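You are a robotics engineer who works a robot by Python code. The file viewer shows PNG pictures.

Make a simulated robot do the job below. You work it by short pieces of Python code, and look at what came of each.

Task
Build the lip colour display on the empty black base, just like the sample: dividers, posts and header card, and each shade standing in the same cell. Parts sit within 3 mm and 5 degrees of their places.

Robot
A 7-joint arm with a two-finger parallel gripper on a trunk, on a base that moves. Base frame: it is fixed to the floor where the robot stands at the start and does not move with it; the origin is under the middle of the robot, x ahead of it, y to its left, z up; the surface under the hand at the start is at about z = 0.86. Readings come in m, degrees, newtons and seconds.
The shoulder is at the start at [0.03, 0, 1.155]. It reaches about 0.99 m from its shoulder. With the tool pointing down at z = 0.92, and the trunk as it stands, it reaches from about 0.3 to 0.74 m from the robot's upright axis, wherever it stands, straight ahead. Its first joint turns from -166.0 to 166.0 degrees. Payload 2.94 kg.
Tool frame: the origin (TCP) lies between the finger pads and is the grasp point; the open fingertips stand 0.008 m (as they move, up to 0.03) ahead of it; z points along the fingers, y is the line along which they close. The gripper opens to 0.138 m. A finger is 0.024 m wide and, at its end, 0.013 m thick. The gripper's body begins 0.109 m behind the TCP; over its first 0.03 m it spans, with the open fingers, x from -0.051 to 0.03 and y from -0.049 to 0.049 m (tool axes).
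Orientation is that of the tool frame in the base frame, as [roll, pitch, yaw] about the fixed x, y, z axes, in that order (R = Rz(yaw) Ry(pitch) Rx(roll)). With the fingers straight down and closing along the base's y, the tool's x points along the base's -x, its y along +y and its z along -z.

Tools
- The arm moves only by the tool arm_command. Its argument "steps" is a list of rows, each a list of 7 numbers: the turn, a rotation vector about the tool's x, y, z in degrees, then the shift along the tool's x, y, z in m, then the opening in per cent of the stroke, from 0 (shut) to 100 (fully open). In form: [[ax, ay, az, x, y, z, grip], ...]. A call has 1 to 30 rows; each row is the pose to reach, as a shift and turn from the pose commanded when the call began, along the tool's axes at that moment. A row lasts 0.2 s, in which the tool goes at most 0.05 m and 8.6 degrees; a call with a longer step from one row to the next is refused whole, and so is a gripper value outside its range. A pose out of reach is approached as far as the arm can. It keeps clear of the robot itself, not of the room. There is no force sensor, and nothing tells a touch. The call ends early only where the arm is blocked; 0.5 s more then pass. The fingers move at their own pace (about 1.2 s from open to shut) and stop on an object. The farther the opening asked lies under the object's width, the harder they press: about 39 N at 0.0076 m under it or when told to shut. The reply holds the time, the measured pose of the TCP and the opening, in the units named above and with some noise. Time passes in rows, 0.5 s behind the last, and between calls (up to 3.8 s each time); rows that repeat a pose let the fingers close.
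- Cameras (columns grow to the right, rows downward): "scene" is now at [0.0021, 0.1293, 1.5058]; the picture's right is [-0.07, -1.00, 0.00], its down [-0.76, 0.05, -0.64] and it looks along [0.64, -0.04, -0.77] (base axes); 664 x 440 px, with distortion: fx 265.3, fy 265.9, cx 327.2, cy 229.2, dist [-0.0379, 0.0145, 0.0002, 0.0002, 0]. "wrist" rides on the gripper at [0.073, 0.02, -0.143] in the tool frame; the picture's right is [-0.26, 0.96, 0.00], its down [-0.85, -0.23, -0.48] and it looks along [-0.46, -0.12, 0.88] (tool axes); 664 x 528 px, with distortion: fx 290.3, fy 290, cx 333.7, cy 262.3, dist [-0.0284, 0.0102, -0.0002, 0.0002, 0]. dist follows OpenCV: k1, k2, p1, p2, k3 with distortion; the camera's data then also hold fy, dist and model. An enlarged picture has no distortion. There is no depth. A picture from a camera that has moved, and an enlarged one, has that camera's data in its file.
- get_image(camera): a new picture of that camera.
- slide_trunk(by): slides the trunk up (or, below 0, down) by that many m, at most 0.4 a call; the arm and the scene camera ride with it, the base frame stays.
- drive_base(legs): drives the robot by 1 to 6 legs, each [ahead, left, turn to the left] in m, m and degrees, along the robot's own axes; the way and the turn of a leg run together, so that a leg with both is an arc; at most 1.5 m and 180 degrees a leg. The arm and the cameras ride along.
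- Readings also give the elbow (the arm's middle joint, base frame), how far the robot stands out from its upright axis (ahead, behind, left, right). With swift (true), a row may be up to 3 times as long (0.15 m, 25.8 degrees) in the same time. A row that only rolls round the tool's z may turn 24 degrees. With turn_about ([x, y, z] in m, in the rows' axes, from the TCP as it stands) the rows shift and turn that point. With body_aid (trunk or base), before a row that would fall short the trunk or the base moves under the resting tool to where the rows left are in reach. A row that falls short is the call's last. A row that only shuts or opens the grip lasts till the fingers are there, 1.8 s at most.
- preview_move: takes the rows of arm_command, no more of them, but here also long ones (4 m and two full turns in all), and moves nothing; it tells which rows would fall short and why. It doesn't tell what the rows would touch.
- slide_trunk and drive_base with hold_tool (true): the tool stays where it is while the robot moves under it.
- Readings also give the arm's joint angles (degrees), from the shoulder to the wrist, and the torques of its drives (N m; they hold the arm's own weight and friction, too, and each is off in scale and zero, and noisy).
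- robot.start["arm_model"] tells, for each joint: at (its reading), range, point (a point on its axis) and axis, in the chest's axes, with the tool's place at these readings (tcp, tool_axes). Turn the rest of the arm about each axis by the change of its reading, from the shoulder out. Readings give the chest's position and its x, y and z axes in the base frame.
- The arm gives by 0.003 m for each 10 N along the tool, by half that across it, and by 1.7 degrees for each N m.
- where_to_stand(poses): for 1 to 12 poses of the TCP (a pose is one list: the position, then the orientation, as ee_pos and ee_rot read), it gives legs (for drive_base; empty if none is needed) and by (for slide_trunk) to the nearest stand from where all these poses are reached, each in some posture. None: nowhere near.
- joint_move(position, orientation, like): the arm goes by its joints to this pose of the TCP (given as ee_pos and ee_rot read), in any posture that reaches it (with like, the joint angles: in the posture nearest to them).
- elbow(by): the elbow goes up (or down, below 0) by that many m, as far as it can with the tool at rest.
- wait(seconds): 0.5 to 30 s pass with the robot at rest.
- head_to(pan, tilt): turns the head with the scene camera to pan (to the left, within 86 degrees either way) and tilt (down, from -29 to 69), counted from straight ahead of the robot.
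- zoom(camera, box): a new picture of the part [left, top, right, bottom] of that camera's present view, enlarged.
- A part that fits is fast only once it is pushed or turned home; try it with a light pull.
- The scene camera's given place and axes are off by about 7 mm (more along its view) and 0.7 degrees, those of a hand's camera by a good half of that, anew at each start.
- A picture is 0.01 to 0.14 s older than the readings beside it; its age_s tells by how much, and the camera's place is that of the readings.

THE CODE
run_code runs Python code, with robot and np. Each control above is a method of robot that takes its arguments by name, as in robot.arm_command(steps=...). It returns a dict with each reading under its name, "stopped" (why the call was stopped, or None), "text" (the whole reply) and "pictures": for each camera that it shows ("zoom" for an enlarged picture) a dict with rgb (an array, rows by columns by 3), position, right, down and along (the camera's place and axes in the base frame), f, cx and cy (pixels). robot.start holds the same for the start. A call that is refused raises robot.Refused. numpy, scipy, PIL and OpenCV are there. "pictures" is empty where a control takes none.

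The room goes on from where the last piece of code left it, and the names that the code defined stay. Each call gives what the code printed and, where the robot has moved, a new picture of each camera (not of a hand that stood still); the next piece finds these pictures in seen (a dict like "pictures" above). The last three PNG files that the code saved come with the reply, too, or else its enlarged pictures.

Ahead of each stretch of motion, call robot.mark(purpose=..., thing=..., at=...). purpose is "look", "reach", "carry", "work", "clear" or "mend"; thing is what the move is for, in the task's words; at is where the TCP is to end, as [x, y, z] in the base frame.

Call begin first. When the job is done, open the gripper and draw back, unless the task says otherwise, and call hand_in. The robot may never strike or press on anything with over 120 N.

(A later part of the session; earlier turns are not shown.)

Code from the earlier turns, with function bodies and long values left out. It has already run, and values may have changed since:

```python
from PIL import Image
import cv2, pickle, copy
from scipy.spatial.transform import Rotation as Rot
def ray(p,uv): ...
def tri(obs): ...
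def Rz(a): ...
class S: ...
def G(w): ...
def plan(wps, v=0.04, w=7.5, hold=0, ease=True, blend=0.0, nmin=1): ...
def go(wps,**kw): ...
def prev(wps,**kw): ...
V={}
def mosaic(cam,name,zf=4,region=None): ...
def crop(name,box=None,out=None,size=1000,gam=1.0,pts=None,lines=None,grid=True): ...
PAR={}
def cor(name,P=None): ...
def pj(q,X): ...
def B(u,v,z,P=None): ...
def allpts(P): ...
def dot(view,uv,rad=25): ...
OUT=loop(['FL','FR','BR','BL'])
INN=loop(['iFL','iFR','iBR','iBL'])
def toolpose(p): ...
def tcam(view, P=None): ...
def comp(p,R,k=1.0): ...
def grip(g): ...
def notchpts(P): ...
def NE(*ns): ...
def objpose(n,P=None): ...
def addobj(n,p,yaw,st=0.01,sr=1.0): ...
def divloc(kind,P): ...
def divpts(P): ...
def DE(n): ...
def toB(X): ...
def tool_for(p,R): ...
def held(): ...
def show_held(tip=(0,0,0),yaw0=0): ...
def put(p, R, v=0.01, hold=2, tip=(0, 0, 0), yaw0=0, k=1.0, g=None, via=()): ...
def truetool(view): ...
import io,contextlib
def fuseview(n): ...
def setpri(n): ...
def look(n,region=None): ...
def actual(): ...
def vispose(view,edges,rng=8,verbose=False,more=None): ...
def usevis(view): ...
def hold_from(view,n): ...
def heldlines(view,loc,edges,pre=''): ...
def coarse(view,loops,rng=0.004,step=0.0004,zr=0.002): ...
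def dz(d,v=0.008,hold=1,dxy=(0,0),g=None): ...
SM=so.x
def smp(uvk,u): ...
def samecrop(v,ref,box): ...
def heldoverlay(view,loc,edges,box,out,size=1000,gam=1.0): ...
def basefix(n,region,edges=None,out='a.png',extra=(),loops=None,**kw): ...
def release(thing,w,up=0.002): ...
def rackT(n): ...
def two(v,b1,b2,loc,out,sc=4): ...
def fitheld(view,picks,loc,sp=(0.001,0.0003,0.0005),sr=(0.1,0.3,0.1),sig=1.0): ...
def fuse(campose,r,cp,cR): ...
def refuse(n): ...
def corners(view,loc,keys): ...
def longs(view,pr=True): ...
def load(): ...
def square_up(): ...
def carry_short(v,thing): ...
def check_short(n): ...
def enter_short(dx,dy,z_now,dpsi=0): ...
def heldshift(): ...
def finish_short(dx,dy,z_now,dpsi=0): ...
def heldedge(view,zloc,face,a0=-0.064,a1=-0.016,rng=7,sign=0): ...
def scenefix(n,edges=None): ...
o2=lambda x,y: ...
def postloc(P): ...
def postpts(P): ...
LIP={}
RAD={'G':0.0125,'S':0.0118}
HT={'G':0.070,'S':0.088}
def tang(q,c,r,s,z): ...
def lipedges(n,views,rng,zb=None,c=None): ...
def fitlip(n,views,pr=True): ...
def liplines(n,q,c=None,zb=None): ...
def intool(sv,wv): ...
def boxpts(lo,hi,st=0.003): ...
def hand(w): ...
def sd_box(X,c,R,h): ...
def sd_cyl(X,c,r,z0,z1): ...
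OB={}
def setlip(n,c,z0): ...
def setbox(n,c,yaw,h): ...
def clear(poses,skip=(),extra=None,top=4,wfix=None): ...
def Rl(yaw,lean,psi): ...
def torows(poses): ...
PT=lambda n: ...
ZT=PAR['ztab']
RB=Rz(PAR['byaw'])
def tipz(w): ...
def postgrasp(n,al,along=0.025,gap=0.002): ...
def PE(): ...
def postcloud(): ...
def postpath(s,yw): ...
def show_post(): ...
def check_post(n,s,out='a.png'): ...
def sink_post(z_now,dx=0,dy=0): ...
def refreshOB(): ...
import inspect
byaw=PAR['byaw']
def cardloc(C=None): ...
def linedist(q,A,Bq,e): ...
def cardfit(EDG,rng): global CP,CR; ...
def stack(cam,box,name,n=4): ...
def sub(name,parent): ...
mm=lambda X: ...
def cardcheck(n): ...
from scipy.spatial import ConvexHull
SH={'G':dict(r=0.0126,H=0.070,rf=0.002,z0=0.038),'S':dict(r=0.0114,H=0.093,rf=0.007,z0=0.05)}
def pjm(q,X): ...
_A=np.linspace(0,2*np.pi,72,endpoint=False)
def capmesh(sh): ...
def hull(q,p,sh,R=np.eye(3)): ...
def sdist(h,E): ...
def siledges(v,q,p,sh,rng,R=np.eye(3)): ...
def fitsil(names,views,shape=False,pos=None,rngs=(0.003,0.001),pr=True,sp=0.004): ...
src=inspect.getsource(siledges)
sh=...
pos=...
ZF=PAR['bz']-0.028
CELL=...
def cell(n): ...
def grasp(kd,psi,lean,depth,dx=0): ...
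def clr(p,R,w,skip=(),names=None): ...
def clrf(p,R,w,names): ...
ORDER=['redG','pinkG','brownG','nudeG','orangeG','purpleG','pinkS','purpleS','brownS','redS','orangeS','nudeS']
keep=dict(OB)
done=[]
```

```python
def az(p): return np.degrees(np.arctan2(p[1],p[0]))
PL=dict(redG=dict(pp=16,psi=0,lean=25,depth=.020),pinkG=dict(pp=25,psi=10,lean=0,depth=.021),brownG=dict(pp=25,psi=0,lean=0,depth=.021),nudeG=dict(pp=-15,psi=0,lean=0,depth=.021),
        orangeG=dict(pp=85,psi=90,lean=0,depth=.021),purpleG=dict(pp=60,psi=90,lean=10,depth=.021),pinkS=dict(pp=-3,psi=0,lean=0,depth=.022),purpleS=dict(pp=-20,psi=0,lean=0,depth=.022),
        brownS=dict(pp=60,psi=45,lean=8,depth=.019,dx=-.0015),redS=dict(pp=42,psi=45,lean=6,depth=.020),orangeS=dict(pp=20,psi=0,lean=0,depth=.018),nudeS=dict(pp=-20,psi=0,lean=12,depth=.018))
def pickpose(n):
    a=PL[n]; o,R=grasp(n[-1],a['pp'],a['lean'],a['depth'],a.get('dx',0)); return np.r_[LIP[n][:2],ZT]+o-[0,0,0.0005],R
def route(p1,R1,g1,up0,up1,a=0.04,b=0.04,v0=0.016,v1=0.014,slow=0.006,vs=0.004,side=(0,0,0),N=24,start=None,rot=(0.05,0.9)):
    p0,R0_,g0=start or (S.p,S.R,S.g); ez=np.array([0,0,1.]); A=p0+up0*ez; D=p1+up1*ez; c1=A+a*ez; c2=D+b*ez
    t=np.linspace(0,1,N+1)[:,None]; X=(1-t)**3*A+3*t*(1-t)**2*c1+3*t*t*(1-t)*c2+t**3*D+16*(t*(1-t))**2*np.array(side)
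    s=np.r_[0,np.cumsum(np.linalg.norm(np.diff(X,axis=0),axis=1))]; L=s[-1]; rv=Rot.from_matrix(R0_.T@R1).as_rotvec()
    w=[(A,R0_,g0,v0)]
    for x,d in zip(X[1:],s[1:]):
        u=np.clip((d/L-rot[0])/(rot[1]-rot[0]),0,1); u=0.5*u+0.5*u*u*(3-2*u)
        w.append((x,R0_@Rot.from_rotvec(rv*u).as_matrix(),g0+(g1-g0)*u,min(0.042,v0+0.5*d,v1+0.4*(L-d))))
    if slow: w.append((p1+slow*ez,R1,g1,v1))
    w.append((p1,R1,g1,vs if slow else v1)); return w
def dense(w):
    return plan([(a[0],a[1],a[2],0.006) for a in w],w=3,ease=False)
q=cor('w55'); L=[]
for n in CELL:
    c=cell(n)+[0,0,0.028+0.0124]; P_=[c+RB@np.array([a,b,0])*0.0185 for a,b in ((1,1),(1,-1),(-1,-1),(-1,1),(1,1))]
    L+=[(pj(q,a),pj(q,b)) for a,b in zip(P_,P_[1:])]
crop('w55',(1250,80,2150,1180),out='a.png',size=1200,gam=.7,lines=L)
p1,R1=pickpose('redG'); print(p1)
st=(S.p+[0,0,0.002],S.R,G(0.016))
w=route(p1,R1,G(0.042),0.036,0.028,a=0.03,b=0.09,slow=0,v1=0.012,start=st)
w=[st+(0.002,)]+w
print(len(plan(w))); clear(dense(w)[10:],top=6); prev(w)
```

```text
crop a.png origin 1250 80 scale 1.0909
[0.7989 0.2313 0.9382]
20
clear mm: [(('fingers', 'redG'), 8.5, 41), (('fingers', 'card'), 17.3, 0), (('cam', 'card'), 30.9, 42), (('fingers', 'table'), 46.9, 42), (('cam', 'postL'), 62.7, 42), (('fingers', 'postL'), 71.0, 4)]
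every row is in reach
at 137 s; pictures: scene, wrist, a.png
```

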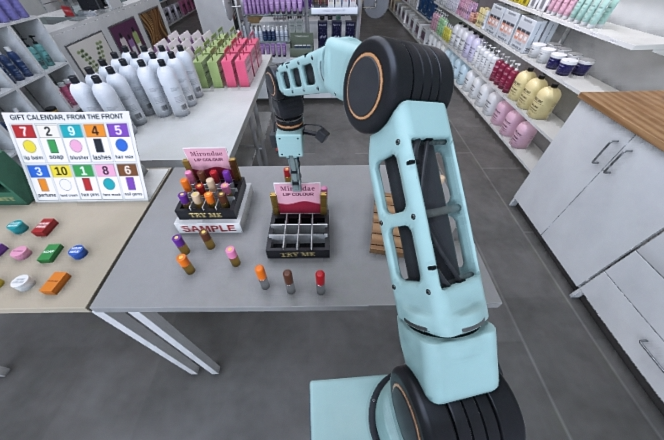

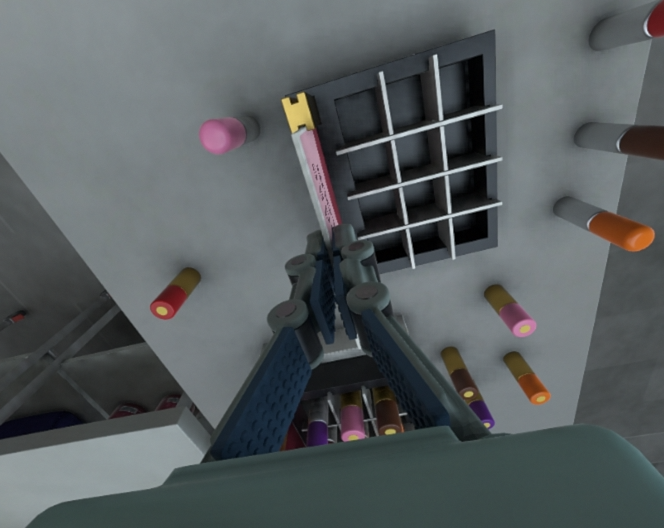

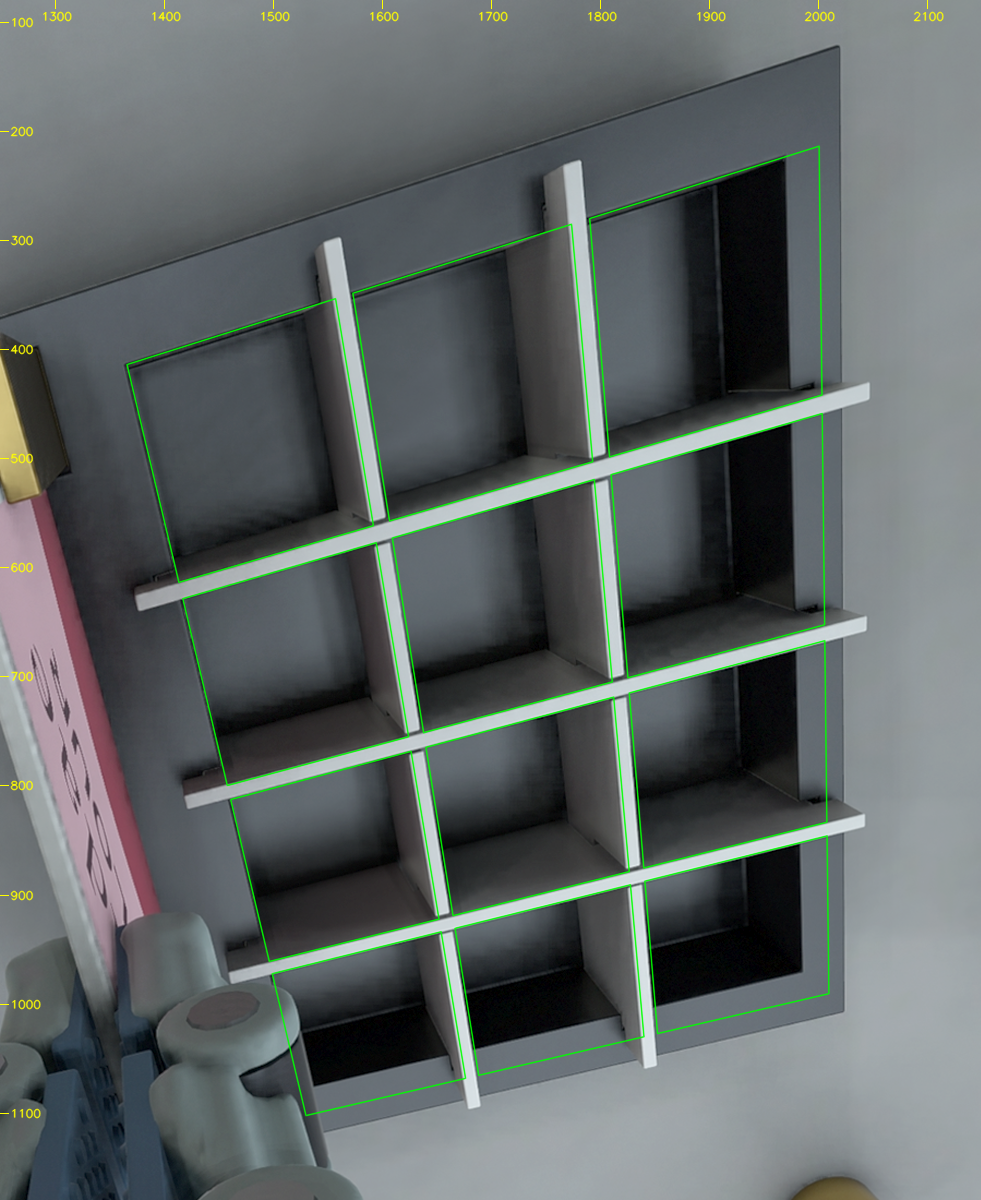

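```python
mosaic('scene','tmp',zf=6,region=(245,60,355,200)); q=cor('tmp'); H_=hand(0.003); L=[]
for k in ('cam','body','box','wrist'):
    U=pj(q,S.ap+H_[k]@S.aR.T); h=ConvexHull(U).vertices; L+=[(U[a],U[b]) for a,b in zip(h,np.roll(h,1))]
crop('tmp',out='a.png',lines=L,size=1000,gam=.7);
```

```text
crop a.png origin 0 0 scale 1.171
at 137 s; pictures: a.png
```

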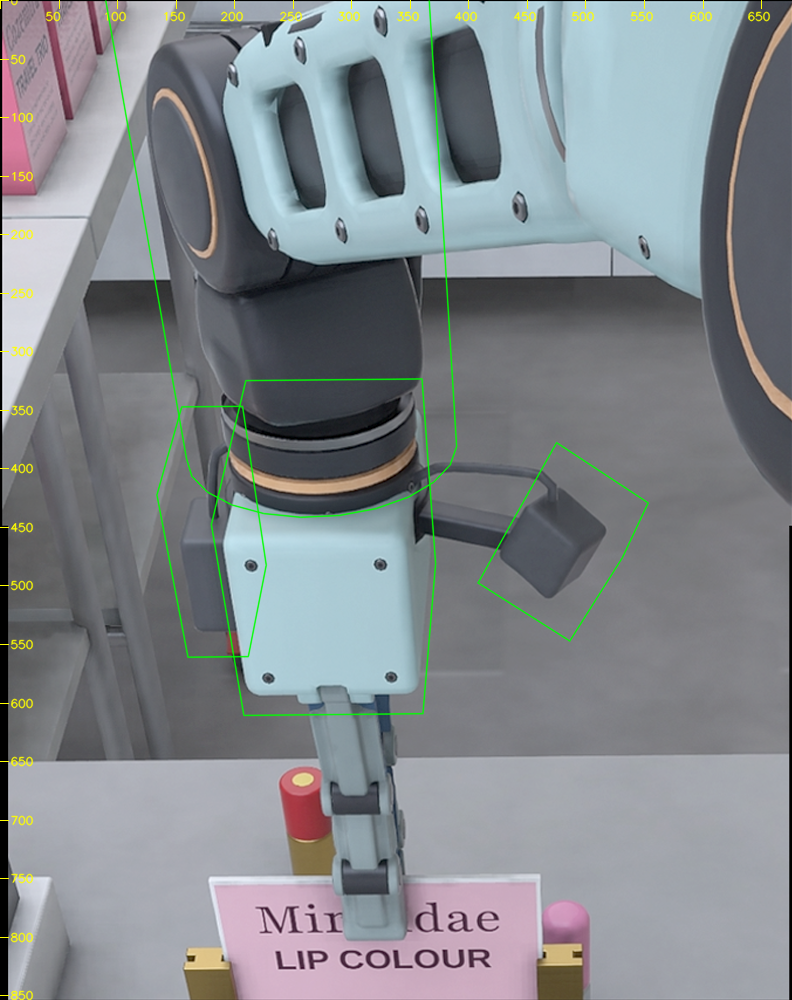

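```python
release('header card',0.016,up=0.002)
robot.mark(purpose='reach',thing='red lipstick in the gold case',at=p1.tolist())
go(w[1:],hold=2)
VN=[56]
def inhand(n,tag='',out='a.png',zb=ZT,c=None,show=True):
    v='w%d'%VN[0]; VN[0]+=1
    look(v,region=(250,120,430,360)); tp,tR=truetool(v); c=np.r_[(LIP[n] if c is None else c)[:2],zb]
    pos,_=fitsil([n],[v],pos={n:c.copy()},rngs=(0.004,0.0015,0.0008)); p=pos[n]
    off=p-tp; a=np.arctan2(-tR[0,1],tR[1,1]); o2=Rz(-np.degrees(a))@off
    print(tag,v,'tool-cmd',((tp-S.p)*1000).round(1),'lipstick from TCP (ahead, left, up) mm',(o2*1000).round(2))
    if show:
        q=cor(v); U,h=hull(q,p,SH[n[-1]]); vs=h.vertices; m=U.mean(0)
        crop(v,(m[0]-260,m[1]-260,m[0]+260,m[1]+260),out=out,size=700,gam=.7,lines=[(U[a],U[b]) for a,b in zip(vs,np.roll(vs,1))])
    return o2,p,v
o2,p,v=inhand('redG','open'); print('planned',(Rz(-16)@(np.r_[LIP['redG'][:2],ZT]-p1)*1000).round(2))
```

```text
t 137.2 pos [0.6042, 0.1877, 1.0284] err mm [0.2 0.2 0.3] rot err [-0.01 -0.2  -0.38] w 0.016 stop None 
   q [-7.1, 43.1, 19.1, 70.1, -14.0, 68.9, -60.1] tau [0.38, -22.53, 3.06, -7.34, 0.08, -0.05, -0.09] chest [0.0004, 0.0, 1.1553]
t 141.6 pos [0.7999, 0.2322, 0.9389] err mm [1.  0.9 0.7] rot err [-0.14  0.17 -0.14] w 0.0409 stop None 
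   q [-15.5, 67.5, 4.2, 40.4, -5.6, 47.4, 3.2] tau [0.2, -27.85, 1.29, -7.96, -0.02, -0.94, -0.06] chest [0.0005, 0.0, 1.1553]
redG [0.8081 0.2338 0.86  ] moved [0.7 0.1] [('w56', 65, 0.16)]
open w56 tool-cmd [0.6 0.4 0.7] lipstick from TCP (ahead, left, up) mm [  8.89  -0.29 -79.  ]
crop a.png origin 83 289 scale 1.3462
planned [  8.85   0.   -78.28]
at 142 s; pictures: scene, wrist, a.png
```

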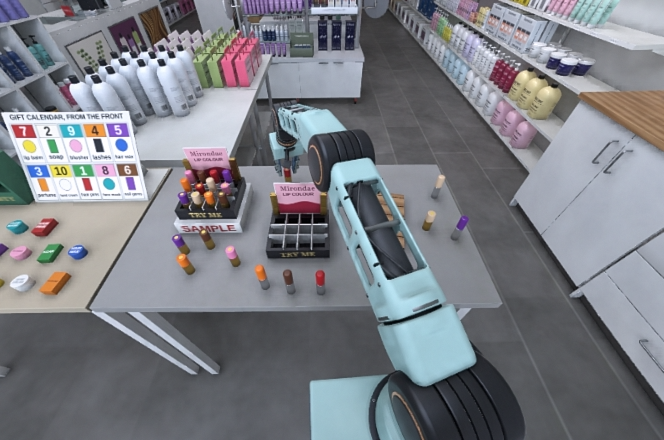

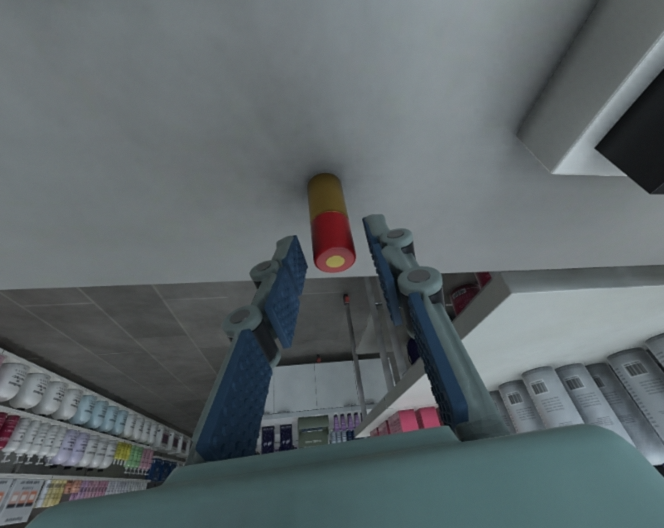

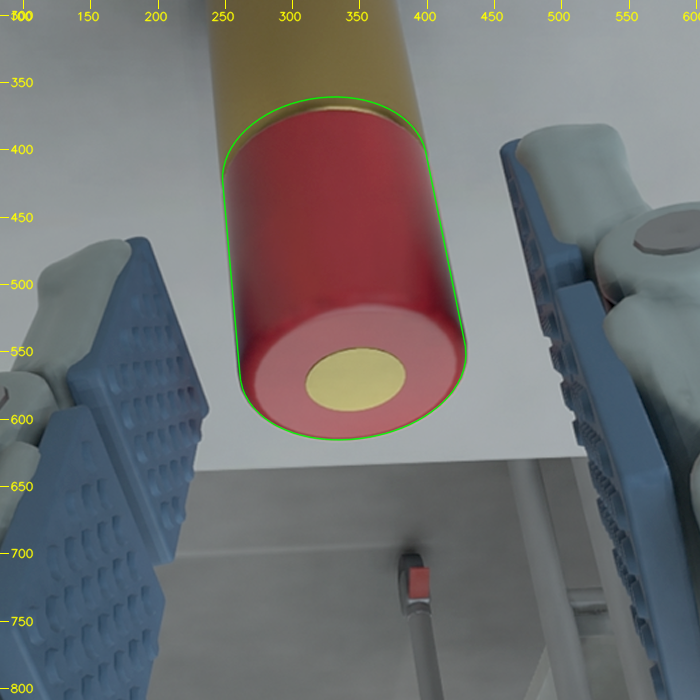

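```python
def lipmesh(kd):
    r,H=RAD[kd],HT[kd]; A=_A[::3]
    return np.vstack([np.c_[r*np.cos(A),r*np.sin(A),np.full(len(A),z)] for z in np.linspace(0,H,12)]+[np.zeros((1,3))])
def take(n):
    global HX
    kd=n[-1]; grip(G(2*RAD[kd]-0.006)); o2,p,v=inhand(n,'held')
    S.off=o2.copy(); S.zpick=S.p[2]; S.dzr=-o2[2]-(S.p[2]-ZT)
    HX=(Rz(PL[n]['pp'])@o2+lipmesh(kd))@S.R
    OB.pop(n,None); return o2
def placepose(n):
    a=PL[n]; ps=a['psi']+byaw; p=cell(n)-Rz(ps)@np.r_[S.off[:2],0]-[0.0003,0,0]; p[2]=S.zpick+ZF-ZT-0.0007
    return p,Rl(ps,a['lean'],0)
def check(w,n,extra=None,skip=(),top=6,wfix=None):
    P=dense(w); print('rows',len(plan(w)),'top z',round(max(a[0][2] for a in w),3)); clear(P,extra=extra,skip=skip,top=top,wfix=wfix)
    r=robot.preview_move(steps=torows(plan(w))[:30]); print(r['text'])
take('redG')
p2,R2=placepose('redG'); print(p2)
w=route(p2,R2,S.g,0.015,0.052,a=0.24,b=0.17,v0=0.016,v1=0.016); check(w,'redG',HX,skip=[('held','table'),('held','base')],wfix=0.025,top=8)
```

```text
t 142.8 pos [0.7999, 0.2322, 0.9389] err mm [1.  0.9 0.7] rot err [-0.05  0.19 -0.1 ] w 0.0257 stop None 
   q [-15.5, 67.5, 4.2, 40.4, -5.5, 47.4, 3.2] tau [0.25, -27.36, 1.34, -8.24, -0.01, -0.94, -0.08] chest [0.0005, 0.0, 1.1553]
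redG [0.8081 0.2339 0.86  ] moved [0.7 0.2] [('w57', 44, 0.09)]
held w57 tool-cmd [0.6 0.4 0.8] lipstick from TCP (ahead, left, up) mm [  8.93  -0.15 -79.03]
crop a.png origin 84 289 scale 1.3462
[0.5157 0.2126 0.951 ]
rows 20 top z 1.132
clear mm: [(('fingers', 'S1'), 4.9, 89), (('fingers', 'S2'), 4.9, 89), (('held', 'L0'), 5.2, 82), (('held', 'S1'), 5.4, 82), (('held', 'S2'), 5.5, 82), (('held', 'L1'), 5.8, 82), (('held', 'card'), 9.0, 58), (('fingers', 'L0'), 11.6, 89)]
every row is in reach
at 143 s; pictures: scene, wrist, a.png
```

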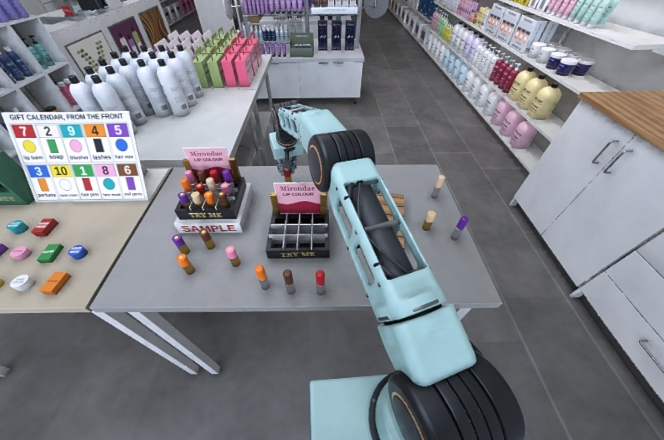

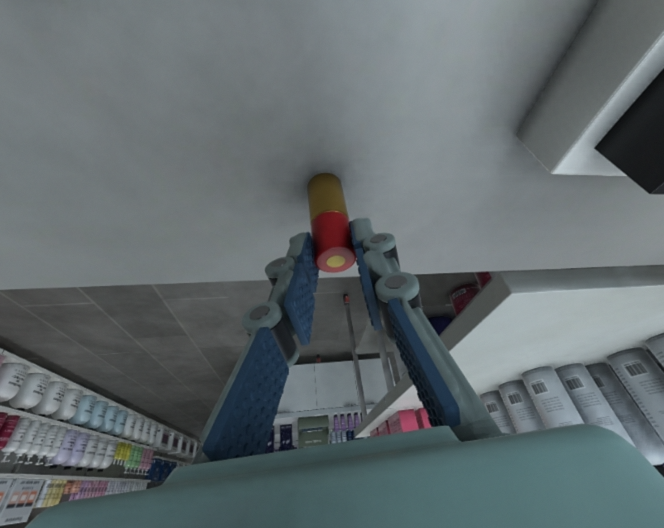

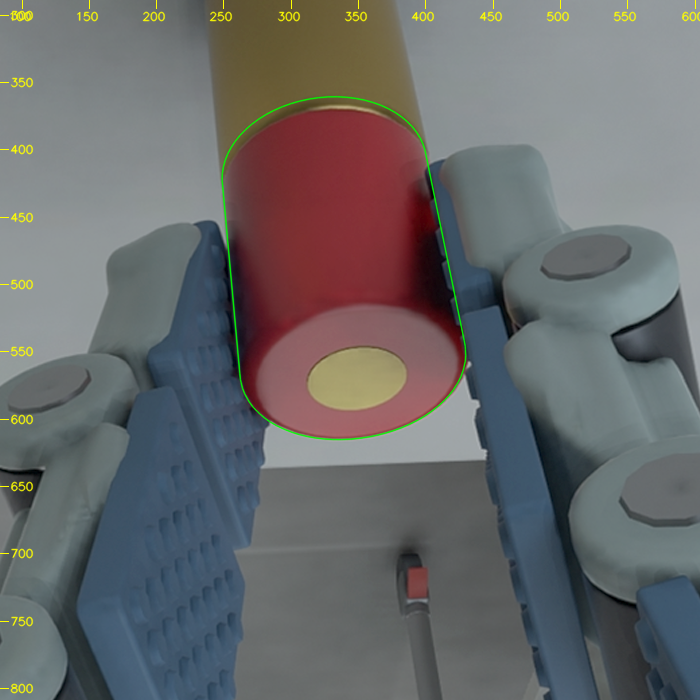

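```python
w=route(p2,R2,S.g,0.015,0.052,a=0.21,b=0.225,v0=0.016,v1=0.016); check(w,'redG',HX,skip=[('held','table'),('held','base')]+[(a,b) for a in('held','fingers') for b in ('L0','L1','S0','S1','S2')],wfix=0.025,top=3)
d=clear(dense(w),extra=HX,skip=[k for k in OB if k!='card'],wfix=0.025,top=1)
def placed(n,sc=True):
    v='w%d'%VN[0]; VN[0]+=1
    look(v); e=load()
    with contextlib.redirect_stdout(io.StringIO()): vispose(v,GRID,rng=7)
    tp,tR=truetool(v); print('tool(vision)-cmd mm',((tp-S.p)*1000).round(2))
    pos,_=fitsil([n],[v],pos={n:cell(n)},rngs=(0.004,0.0015,0.0008),pr=False); print(n,'from cell centre (u,v) mm',(toB(pos[n])[:2]*1000-CELL[n]).round(2))
    q=cor(v); L=[(pj(q,a),pj(q,b)) for a,b in GRID]; U,h=hull(q,pos[n],SH[n[-1]]); vs=h.vertices; m=pj(q,cell(n)+[0,0,0.04])
    crop(v,(m[0]-600,m[1]-500,m[0]+600,m[1]+500),out='a.png',size=1000,gam=.6,lines=L+[(U[a],U[b]) for a,b in zip(vs,np.roll(vs,1))])
    return v
GRID=OUT+INN
if d>0.018:
    robot.mark(purpose='carry',thing='red lipstick in the gold case',at=p2.tolist())
    go(w,hold=2); placed('redG')
```

```text
rows 21 top z 1.144
clear mm: [(('fingers', 'base'), 17.4, 92), (('held', 'card'), 24.8, 60), (('cam', 'card'), 34.8, 0)]
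every row is in reach
clear mm: [(('held', 'card'), 24.8, 60)]
t 147.5 pos [0.5162, 0.2123, 0.9636] err mm [ 0.5 -0.3 12.6] rot err [ 0.21 -1.01  0.25] w 0.0249 stop None 
   q [-42.2, 26.6, -13.6, 116.3, -27.0, 17.8, 58.7] tau [-0.08, -3.24, 2.34, 1.08, 0.73, 0.55, -0.09] chest [-0.0027, -0.0003, 1.1538]
   reports - cmd mm [ 0.8 -0.1 12.1]
tool(vision)-cmd mm [ 0.61  0.   12.12]
redG from cell centre (u,v) mm [0.81 0.15]
Traceback (most recent call last):
  File "code115", line 15, in <module>
    go(w,hold=2); placed('redG')
                  ~~~~~~^^^^^^^^
  File "code115", line 9, in placed
    q=cor(v); L=[(pj(q,a),pj(q,b)) for a,b in GRID]; U,h=hull(q,pos[n],SH[n[-1]]); vs=h.vertices; m=pj(q,cell(n)+[0,0,0.04])
                  ~~^^^^^
  File "code10", line 23, in pj
    c=(np.asarray(X)-q['position'])@q['R']; return c[...,:2]/c[...,2:]*q['f']+[q['cx'],q['cy']]
       ~~~~~~~~~~~~~^~~~~~~~~~~~~~
numpy._core._exceptions._UFuncNoLoopError: ufunc 'subtract' did not contain a loop with signature matching types (dtype('<U2'), dtype('float64')) -> None
at 148 s; pictures: scene, wrist, 954_zoom.png, 955_zoom.png, 956_zoom.png
```

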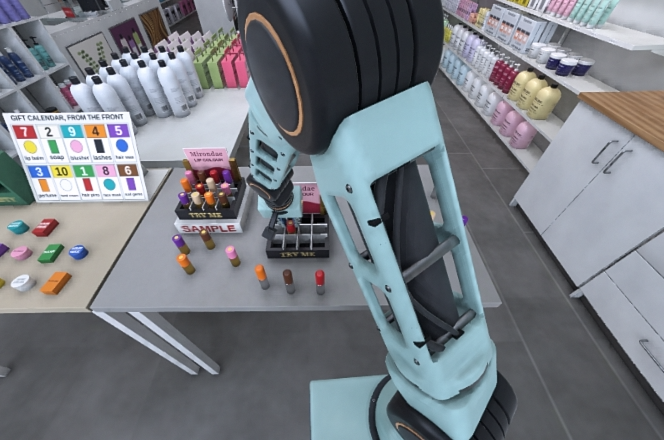

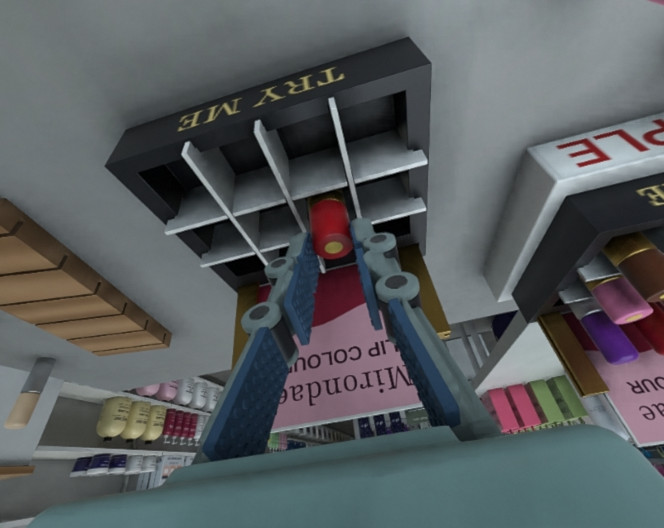

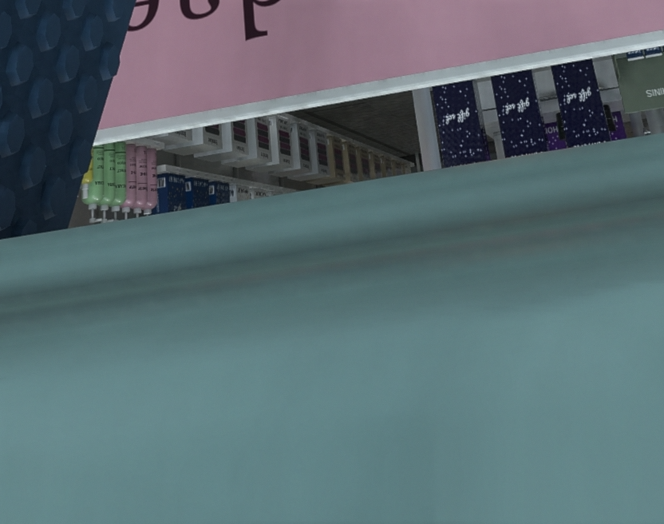

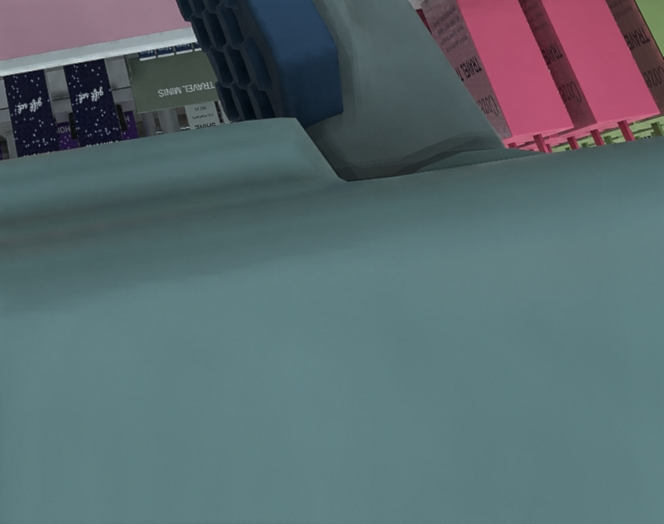

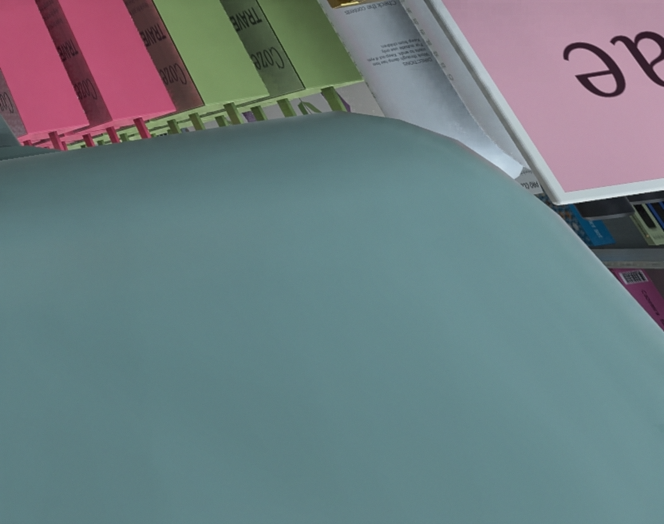

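```python
v='w58'; q=cor(v); D=allpts(PAR); L=[(pj(q,D[a]),pj(q,D[b])) for a,b in GRID]
U,h=hull(q,cell('redG'),SH['G']); vs=h.vertices; m=pj(q,cell('redG')+[0,0,0.06])
crop(v,(m[0]-350,m[1]-350,m[0]+350,m[1]+350),out='a.png',size=1100,gam=.6,lines=L+[(U[a],U[b]) for a,b in zip(vs,np.roll(vs,1))])
mosaic('scene','s58',zf=6,region=(245,170,355,263)); crop('s58',out='b.png',size=1200,gam=.8)
print(S.last['text'])
```

```text
crop a.png origin 1003 611 scale 1.5714
crop b.png origin 0 0 scale 1.7991
time_s: 147.5
ee_pos: [0.5162, 0.2123, 0.9636]
ee_rot: [179.7, 26.0, 176.8]
gripper_width: 0.0249
joint angles: [-42.2, 26.6, -13.6, 116.3, -27.0, 17.8, 58.7]
joint torques: [-0.08, -3.24, 2.34, 1.08, 0.73, 0.55, -0.09]
elbow: [0.1787, 0.124, 1.46]
joints allow a turn about the tool's z of: [190.0, -270.0]
trunk travel left (down, up): [-0.375, 0.079]
robot x, y, heading: [0.0007, 0.0007, -0.1]
stands out: [0.541, 0.283, 0.283, 0.283]
chest position: [-0.0027, -0.0003, 1.1538]
chest axes: [[1.0, 0.0, 0.0022], [0.0, 1.0, 0.001], [-0.0022, -0.001, 1.0]]
head pan, tilt: [-4.0, 49.9]
at 148 s; pictures: a.png, b.png
```

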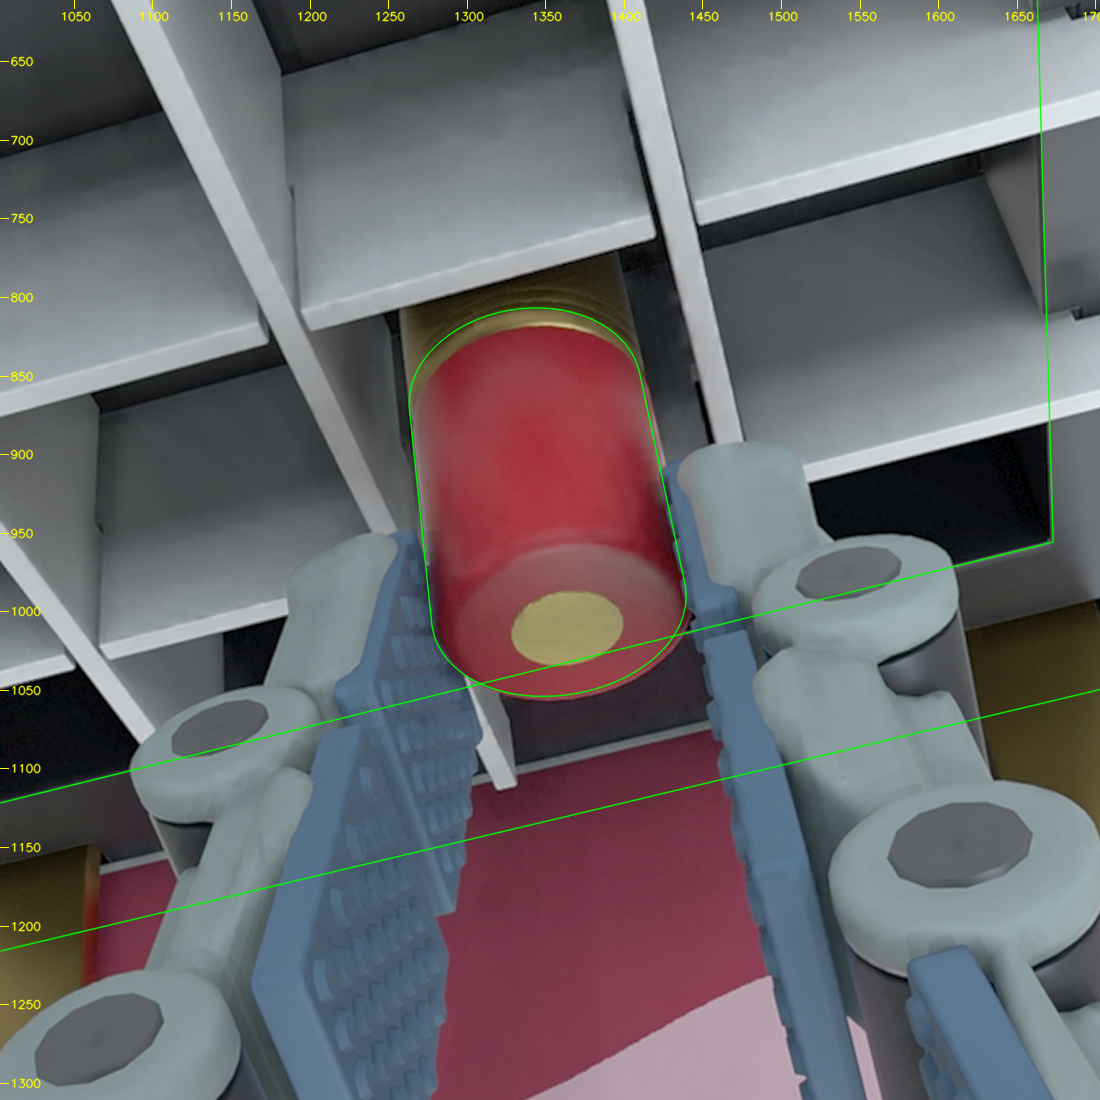

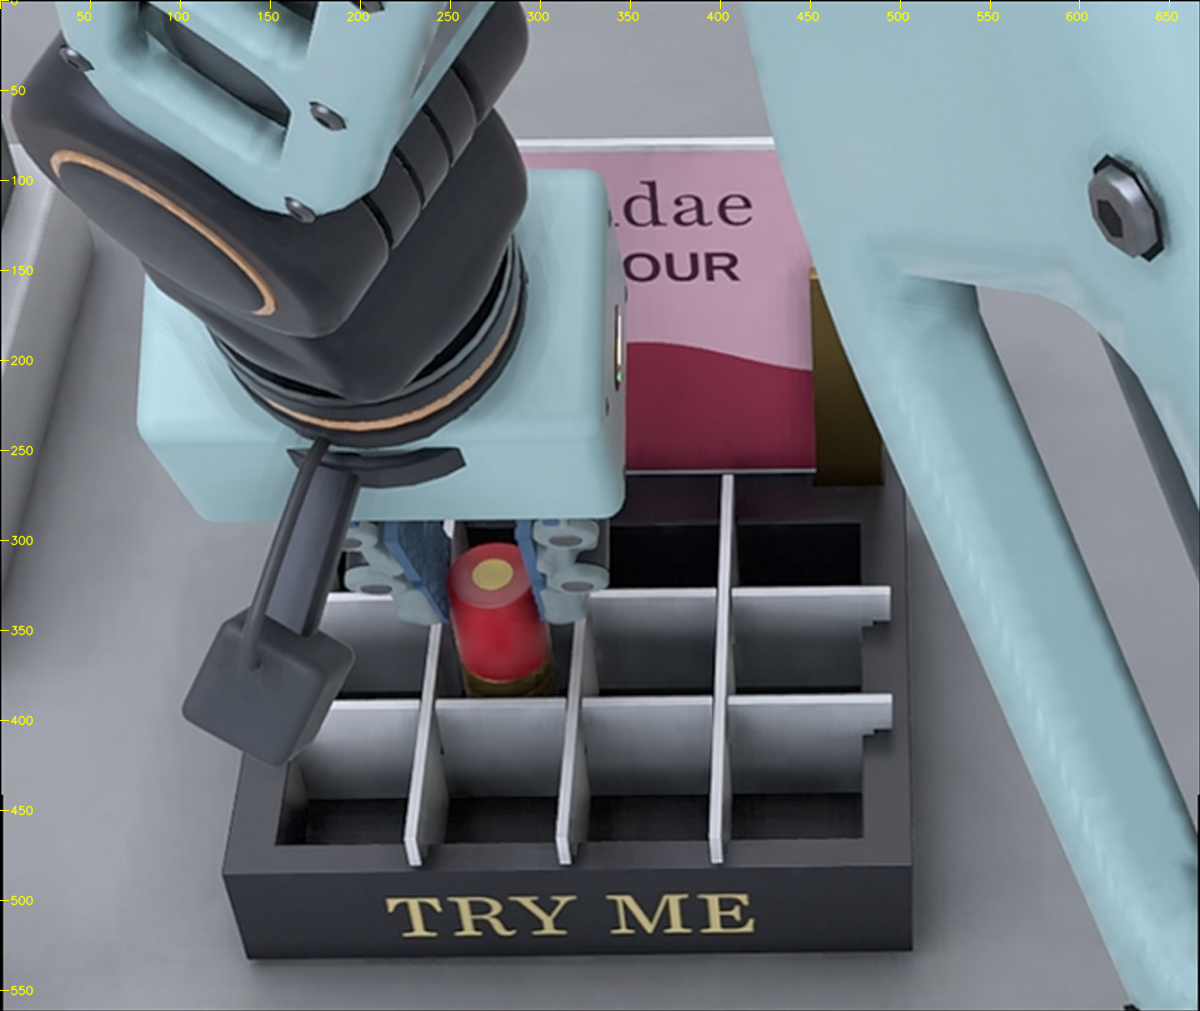

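```python
print(S.g, [L['g'] for L in S.log[-3:]])
for L in S.log[-3:]: print(L['r']['time_s'],L['r']['gripper_width'])
print(torows([(S.p,S.R,S.g)]))
```

```text
13.840579710144926 [11.594202898550723, 30.434782608695656, 13.840579710144926]
137.2 0.016
141.6 0.0409
147.5 0.0249
[[0.0, 0.0, 0.0, 0.0, 0.0, 0.0, 13.840579710144926]]
at 148 s; pictures: none, as the robot has not moved
```

```python
def shift(v1,v2,uv,r=30):
    a,b=V[v1],V[v2]; d=np.array([b['cx']-a['cx'],b['cy']-a['cy']]).astype(int); x,y=uv
    T=cv2.GaussianBlur(a['rgb'][y-r:y+r,x-r:x+r].astype(np.float32).mean(2),(0,0),1); I=cv2.GaussianBlur(b['rgb'][y+d[1]-r-20:y+d[1]+r+20,x+d[0]-r-20:x+d[0]+r+20].astype(np.float32).mean(2),(0,0),1)
    m=cv2.matchTemplate(I,T,cv2.TM_CCOEFF_NORMED); m=cv2.resize(m,None,fx=8,fy=8,interpolation=cv2.INTER_CUBIC); j,i=np.unravel_index(m.argmax(),m.shape); return np.round([(i-3.5)/8-20,(j-3.5)/8-20],2),round(float(m.max()),2)
for nm,uv,r in (('Lk1',(122,586),36),('Rk1',(528,478),36),('Rtip',(450,425),30),('Ltip',(170,480),30)): print(nm,shift('w57','w58',uv,r))
d1,_=dot('w58',(1363,1011),60); d2,_=dot('s58',(273,319),20); X,e=tri([(cor('w58'),d1),(cor('s58'),d2)]); print(toB(X)*1000,e)
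d0,_=dot('w57',(347,570),60)
for v,d in (('w57',d0),('w58',d1)):
    c=tcam(v); r_=ray(c,d); t=(0-c['position'][1])/r_[1]; print(v,'dot in tool if y=0',((c['position']+t*r_)*1000).round(1))
tp,tR=truetool('w58'); print('now in tool',tR.T@(X-tp)*1000); tp,tR=truetool('w57'); print('pick',tR.T@(np.array([0.8081,0.2339,0.9298])-tp)*1000)
```

```text
Lk1 (array([-20.31,  15.31]), 0.25)
Rk1 (array([-20.31,  13.44]), 0.11)
Rtip (array([-6.69, 17.31]), 0.76)
Ltip (array([-20.31,  20.31]), 0.03)
[ 0.6667 20.449  41.896 ] [np.float64(5.1483702018697685e-05), np.float64(5.14837020186782e-05)]
w57 dot in tool if y=0 [-3.7  0.  10.8]
w58 dot in tool if y=0 [-0.   0.  22.7]
now in tool [ 0.3125  0.1251 21.8642]
pick [-4.229  -0.1944 12.0913]
at 148 s; pictures: none, as the robot has not moved
```

```python
a,b=V['w57'],V['w58']; d=np.array([b['cx']-a['cx'],b['cy']-a['cy']]); print(d,a['f'],b['f'])
bx=np.array([40,340,680,900]); A=crop('w57',bx,out=False,size=800,gam=.7,grid=False); B_=crop('w58',bx+np.r_[d,d],out=False,size=800,gam=.7,grid=False)
Image.fromarray(np.hstack([A,B_])).save('a.png'); C=np.dstack([A.mean(2),B_.mean(2),B_.mean(2)]).astype(np.uint8); Image.fromarray(cv2.resize(C,None,fx=1.6,fy=1.6,interpolation=cv2.INTER_CUBIC)).save('b.png')
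```

```text
[1023.  496.] 1160.0 1160.0
crop False origin 40 340 scale 1.25
crop False origin 1063 836 scale 1.25
at 148 s; pictures: a.png, b.png
```

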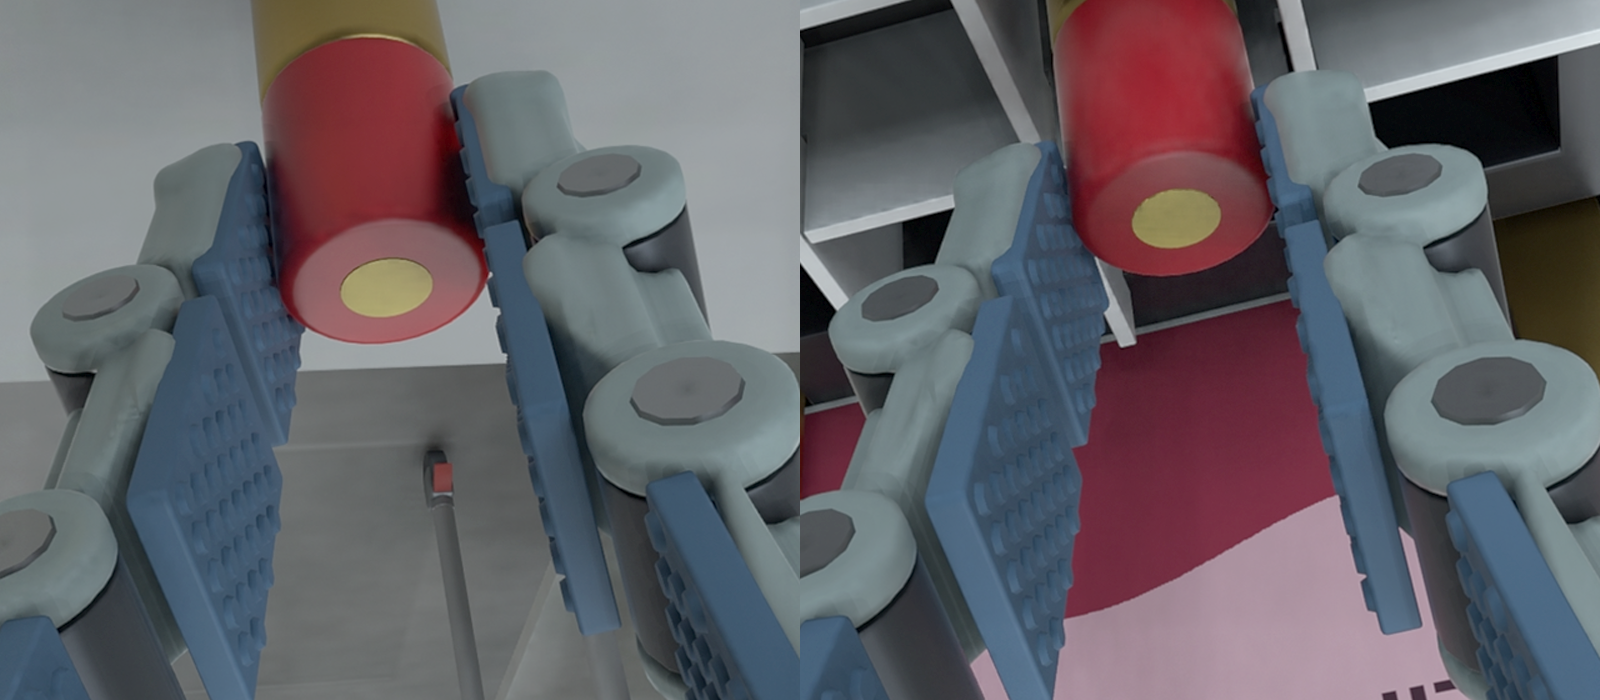

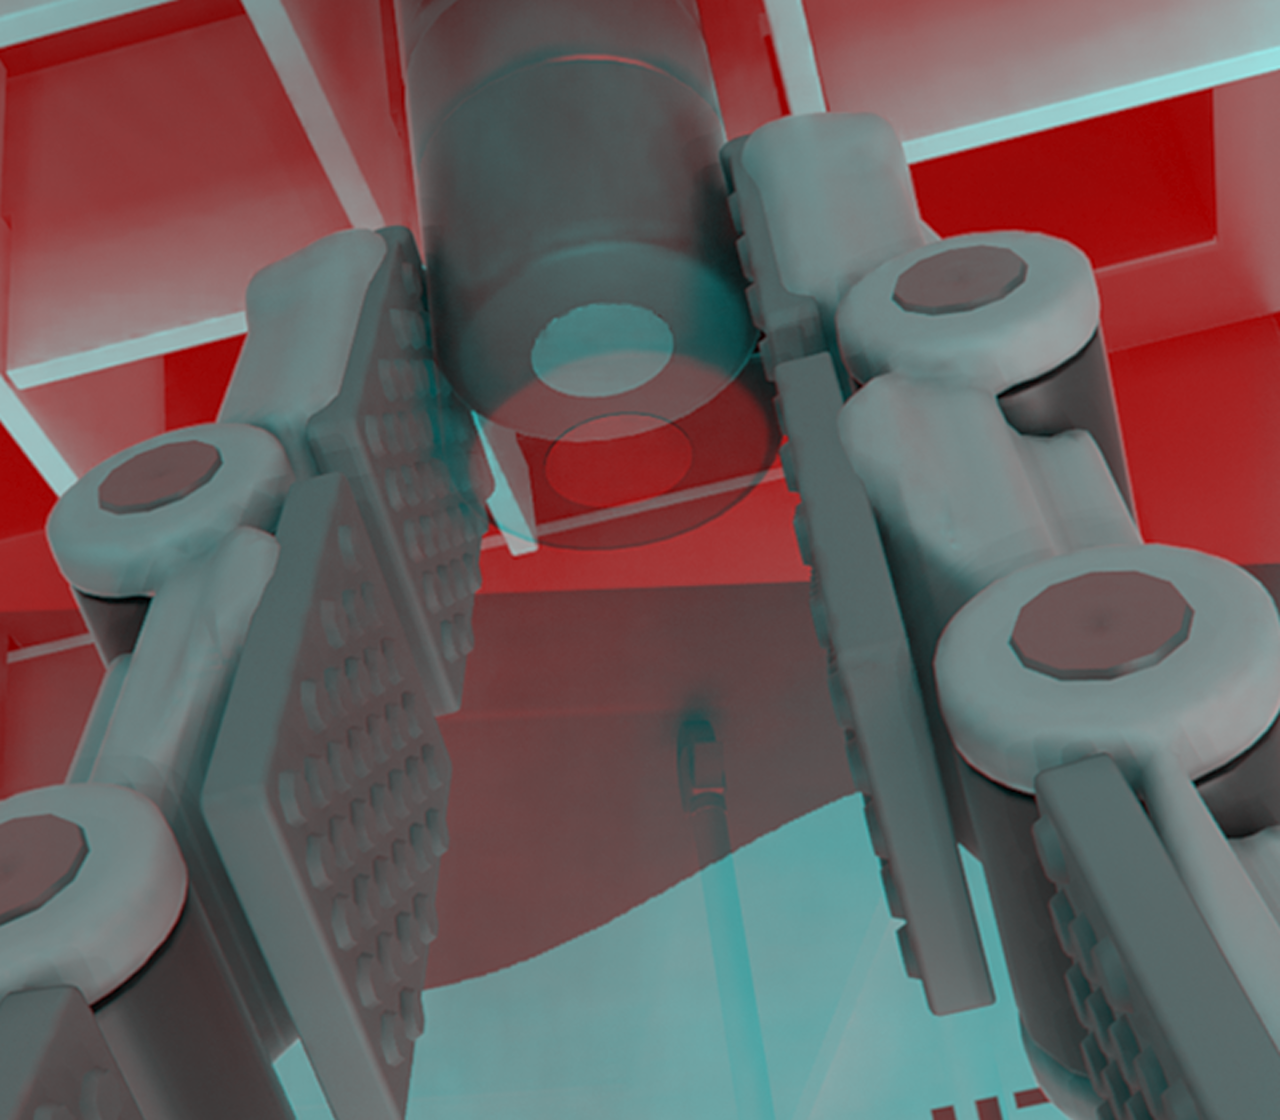

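```python
def settle(n): setlip(n,cell(n),ZF); DONE.append(n)
DONE=[]; settle('redG')
NAME={n:n[:-1]+' lipstick in the '+('gold' if n[-1]=='G' else 'silver')+' case' for n in CELL}
def reachplan(n,prevn,up=0.001,a=0.03,b=0.04,up0=None,up1=None,wo=0.042,side=(0,0,0),rot=(0.05,0.9)):
    p1,R1=pickpose(n); gr=G(2*RAD[prevn[-1]]+0.006)
    st=(S.p+[0,0,up],S.R,gr)
    w=route(p1,R1,G(wo),up0 or PL[prevn]['depth']+0.008,up1 or PL[n]['depth']+0.008,a=a,b=b,slow=0,v1=0.012,start=st,side=side,rot=rot)
    P=dense([st]+w)[1:]; print('rows',len(plan([st]+w)),'top z',round(max(x[0][2] for x in w),3))
    clear([x for x in P if x[0][2]>st[0][2]+0.03 or np.linalg.norm(x[0][:2]-st[0][:2])>0.002],top=5); print(robot.preview_move(steps=torows(plan([st]+w))[:30])['text'])
    return dict(n=n,prevn=prevn,st=st,w=w,p1=p1)
def reach(r):
    robot.mark(purpose='clear',thing=NAME[r['prevn']],at=r['w'][0][0].tolist())
    go([r['st']],nmin=2,ease=False)
    robot.mark(purpose='reach',thing=NAME[r['n']],at=r['p1'].tolist())
    go(r['w'],hold=2); n=r['n']
    o2,p,v=inhand(n,'open'); pl=Rz(-PL[n]['pp'])@(np.r_[LIP[n][:2],ZT]-r['p1']); print('planned',(pl*1000).round(2)); return (o2-pl)[:2]
robot.mark(purpose='mend',thing=NAME['redG'],at=(S.p+[0,0,0.011]).tolist())
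go([(S.p+[0,0,0.011],S.R,S.g,0.006)],ease=False,hold=1); load()
r=reachplan('pinkG','redG',up0=0.02)
```

```text
t 148.3 pos [0.5167, 0.2132, 0.9635] err mm [1.  0.6 1.5] rot err [ 0.18 -0.11  0.21] w 0.0249 stop None 
   q [-41.3, 26.3, -12.6, 116.1, -26.3, 18.9, 57.8] tau [0.37, -14.8, 0.27, -5.07, 0.01, -0.15, -0.11] chest [0.0008, 0.0001, 1.1538]
   reports - cmd mm [ 0.3 -0.   1.1]
rows 14 top z 1.002
clear mm: [(('fingers', 'pinkG'), 8.5, 34), (('fingers', 'redG'), 15.0, 0), (('fingers', 'S2'), 44.2, 0), (('fingers', 'S1'), 44.2, 0), (('fingers', 'L0'), 45.0, 0)]
every row is in reach
at 148 s; pictures: scene, wrist
```

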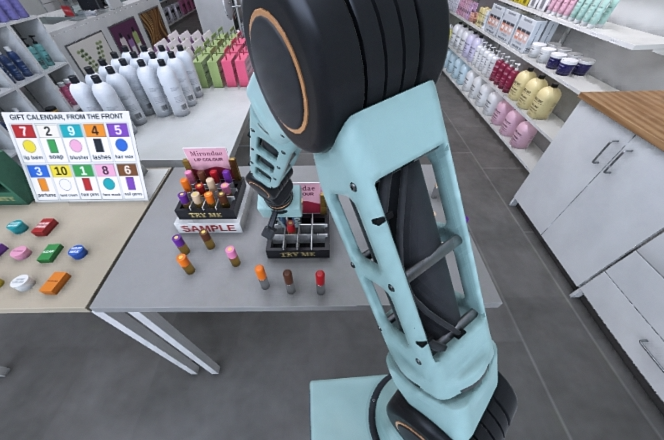

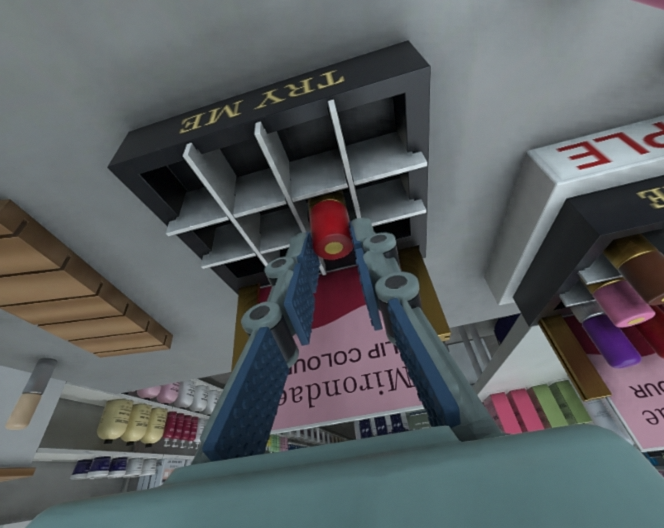

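```python
d=reach(r)
mosaic('scene','s59',zf=6,region=(245,170,355,263)); crop('s59',out='b.png',size=900,gam=.8);
```

```text
t 149.0 pos [0.5163, 0.2127, 0.9635] err mm [0.6 0.1 0.5] rot err [0.11 0.29 0.06] w 0.0312 stop None 
   q [-40.4, 26.2, -11.9, 116.0, -25.7, 19.1, 56.9] tau [0.56, -16.92, -0.1, -5.75, -0.14, -0.49, -0.1] chest [0.0008, 0.0001, 1.1541]
t 152.3 pos [0.4517, 0.3793, 0.9377] err mm [-0.1 -0.3 -0.6] rot err [-0.05 -0.13  0.1 ] w 0.0424 stop None 
   q [-33.7, 43.2, 12.6, 84.9, -10.9, 53.1, 24.4] tau [0.2, -21.93, 2.26, -6.29, 0.07, -0.22, -0.05] chest [0.0009, 0.0001, 1.1541]
pinkG [0.452  0.3795 0.86  ] moved [ 0.2 -0.1] [('w59', 54, 0.09)]
open w59 tool-cmd [ 0.1  0.1 -0.2] lipstick from TCP (ahead, left, up) mm [  0.06  -0.25 -78.07]
crop a.png origin 80 285 scale 1.3462
planned [  0.    0.  -78.3]
crop b.png origin 0 0 scale 1.3493
at 152 s; pictures: scene, wrist, a.png, b.png
```

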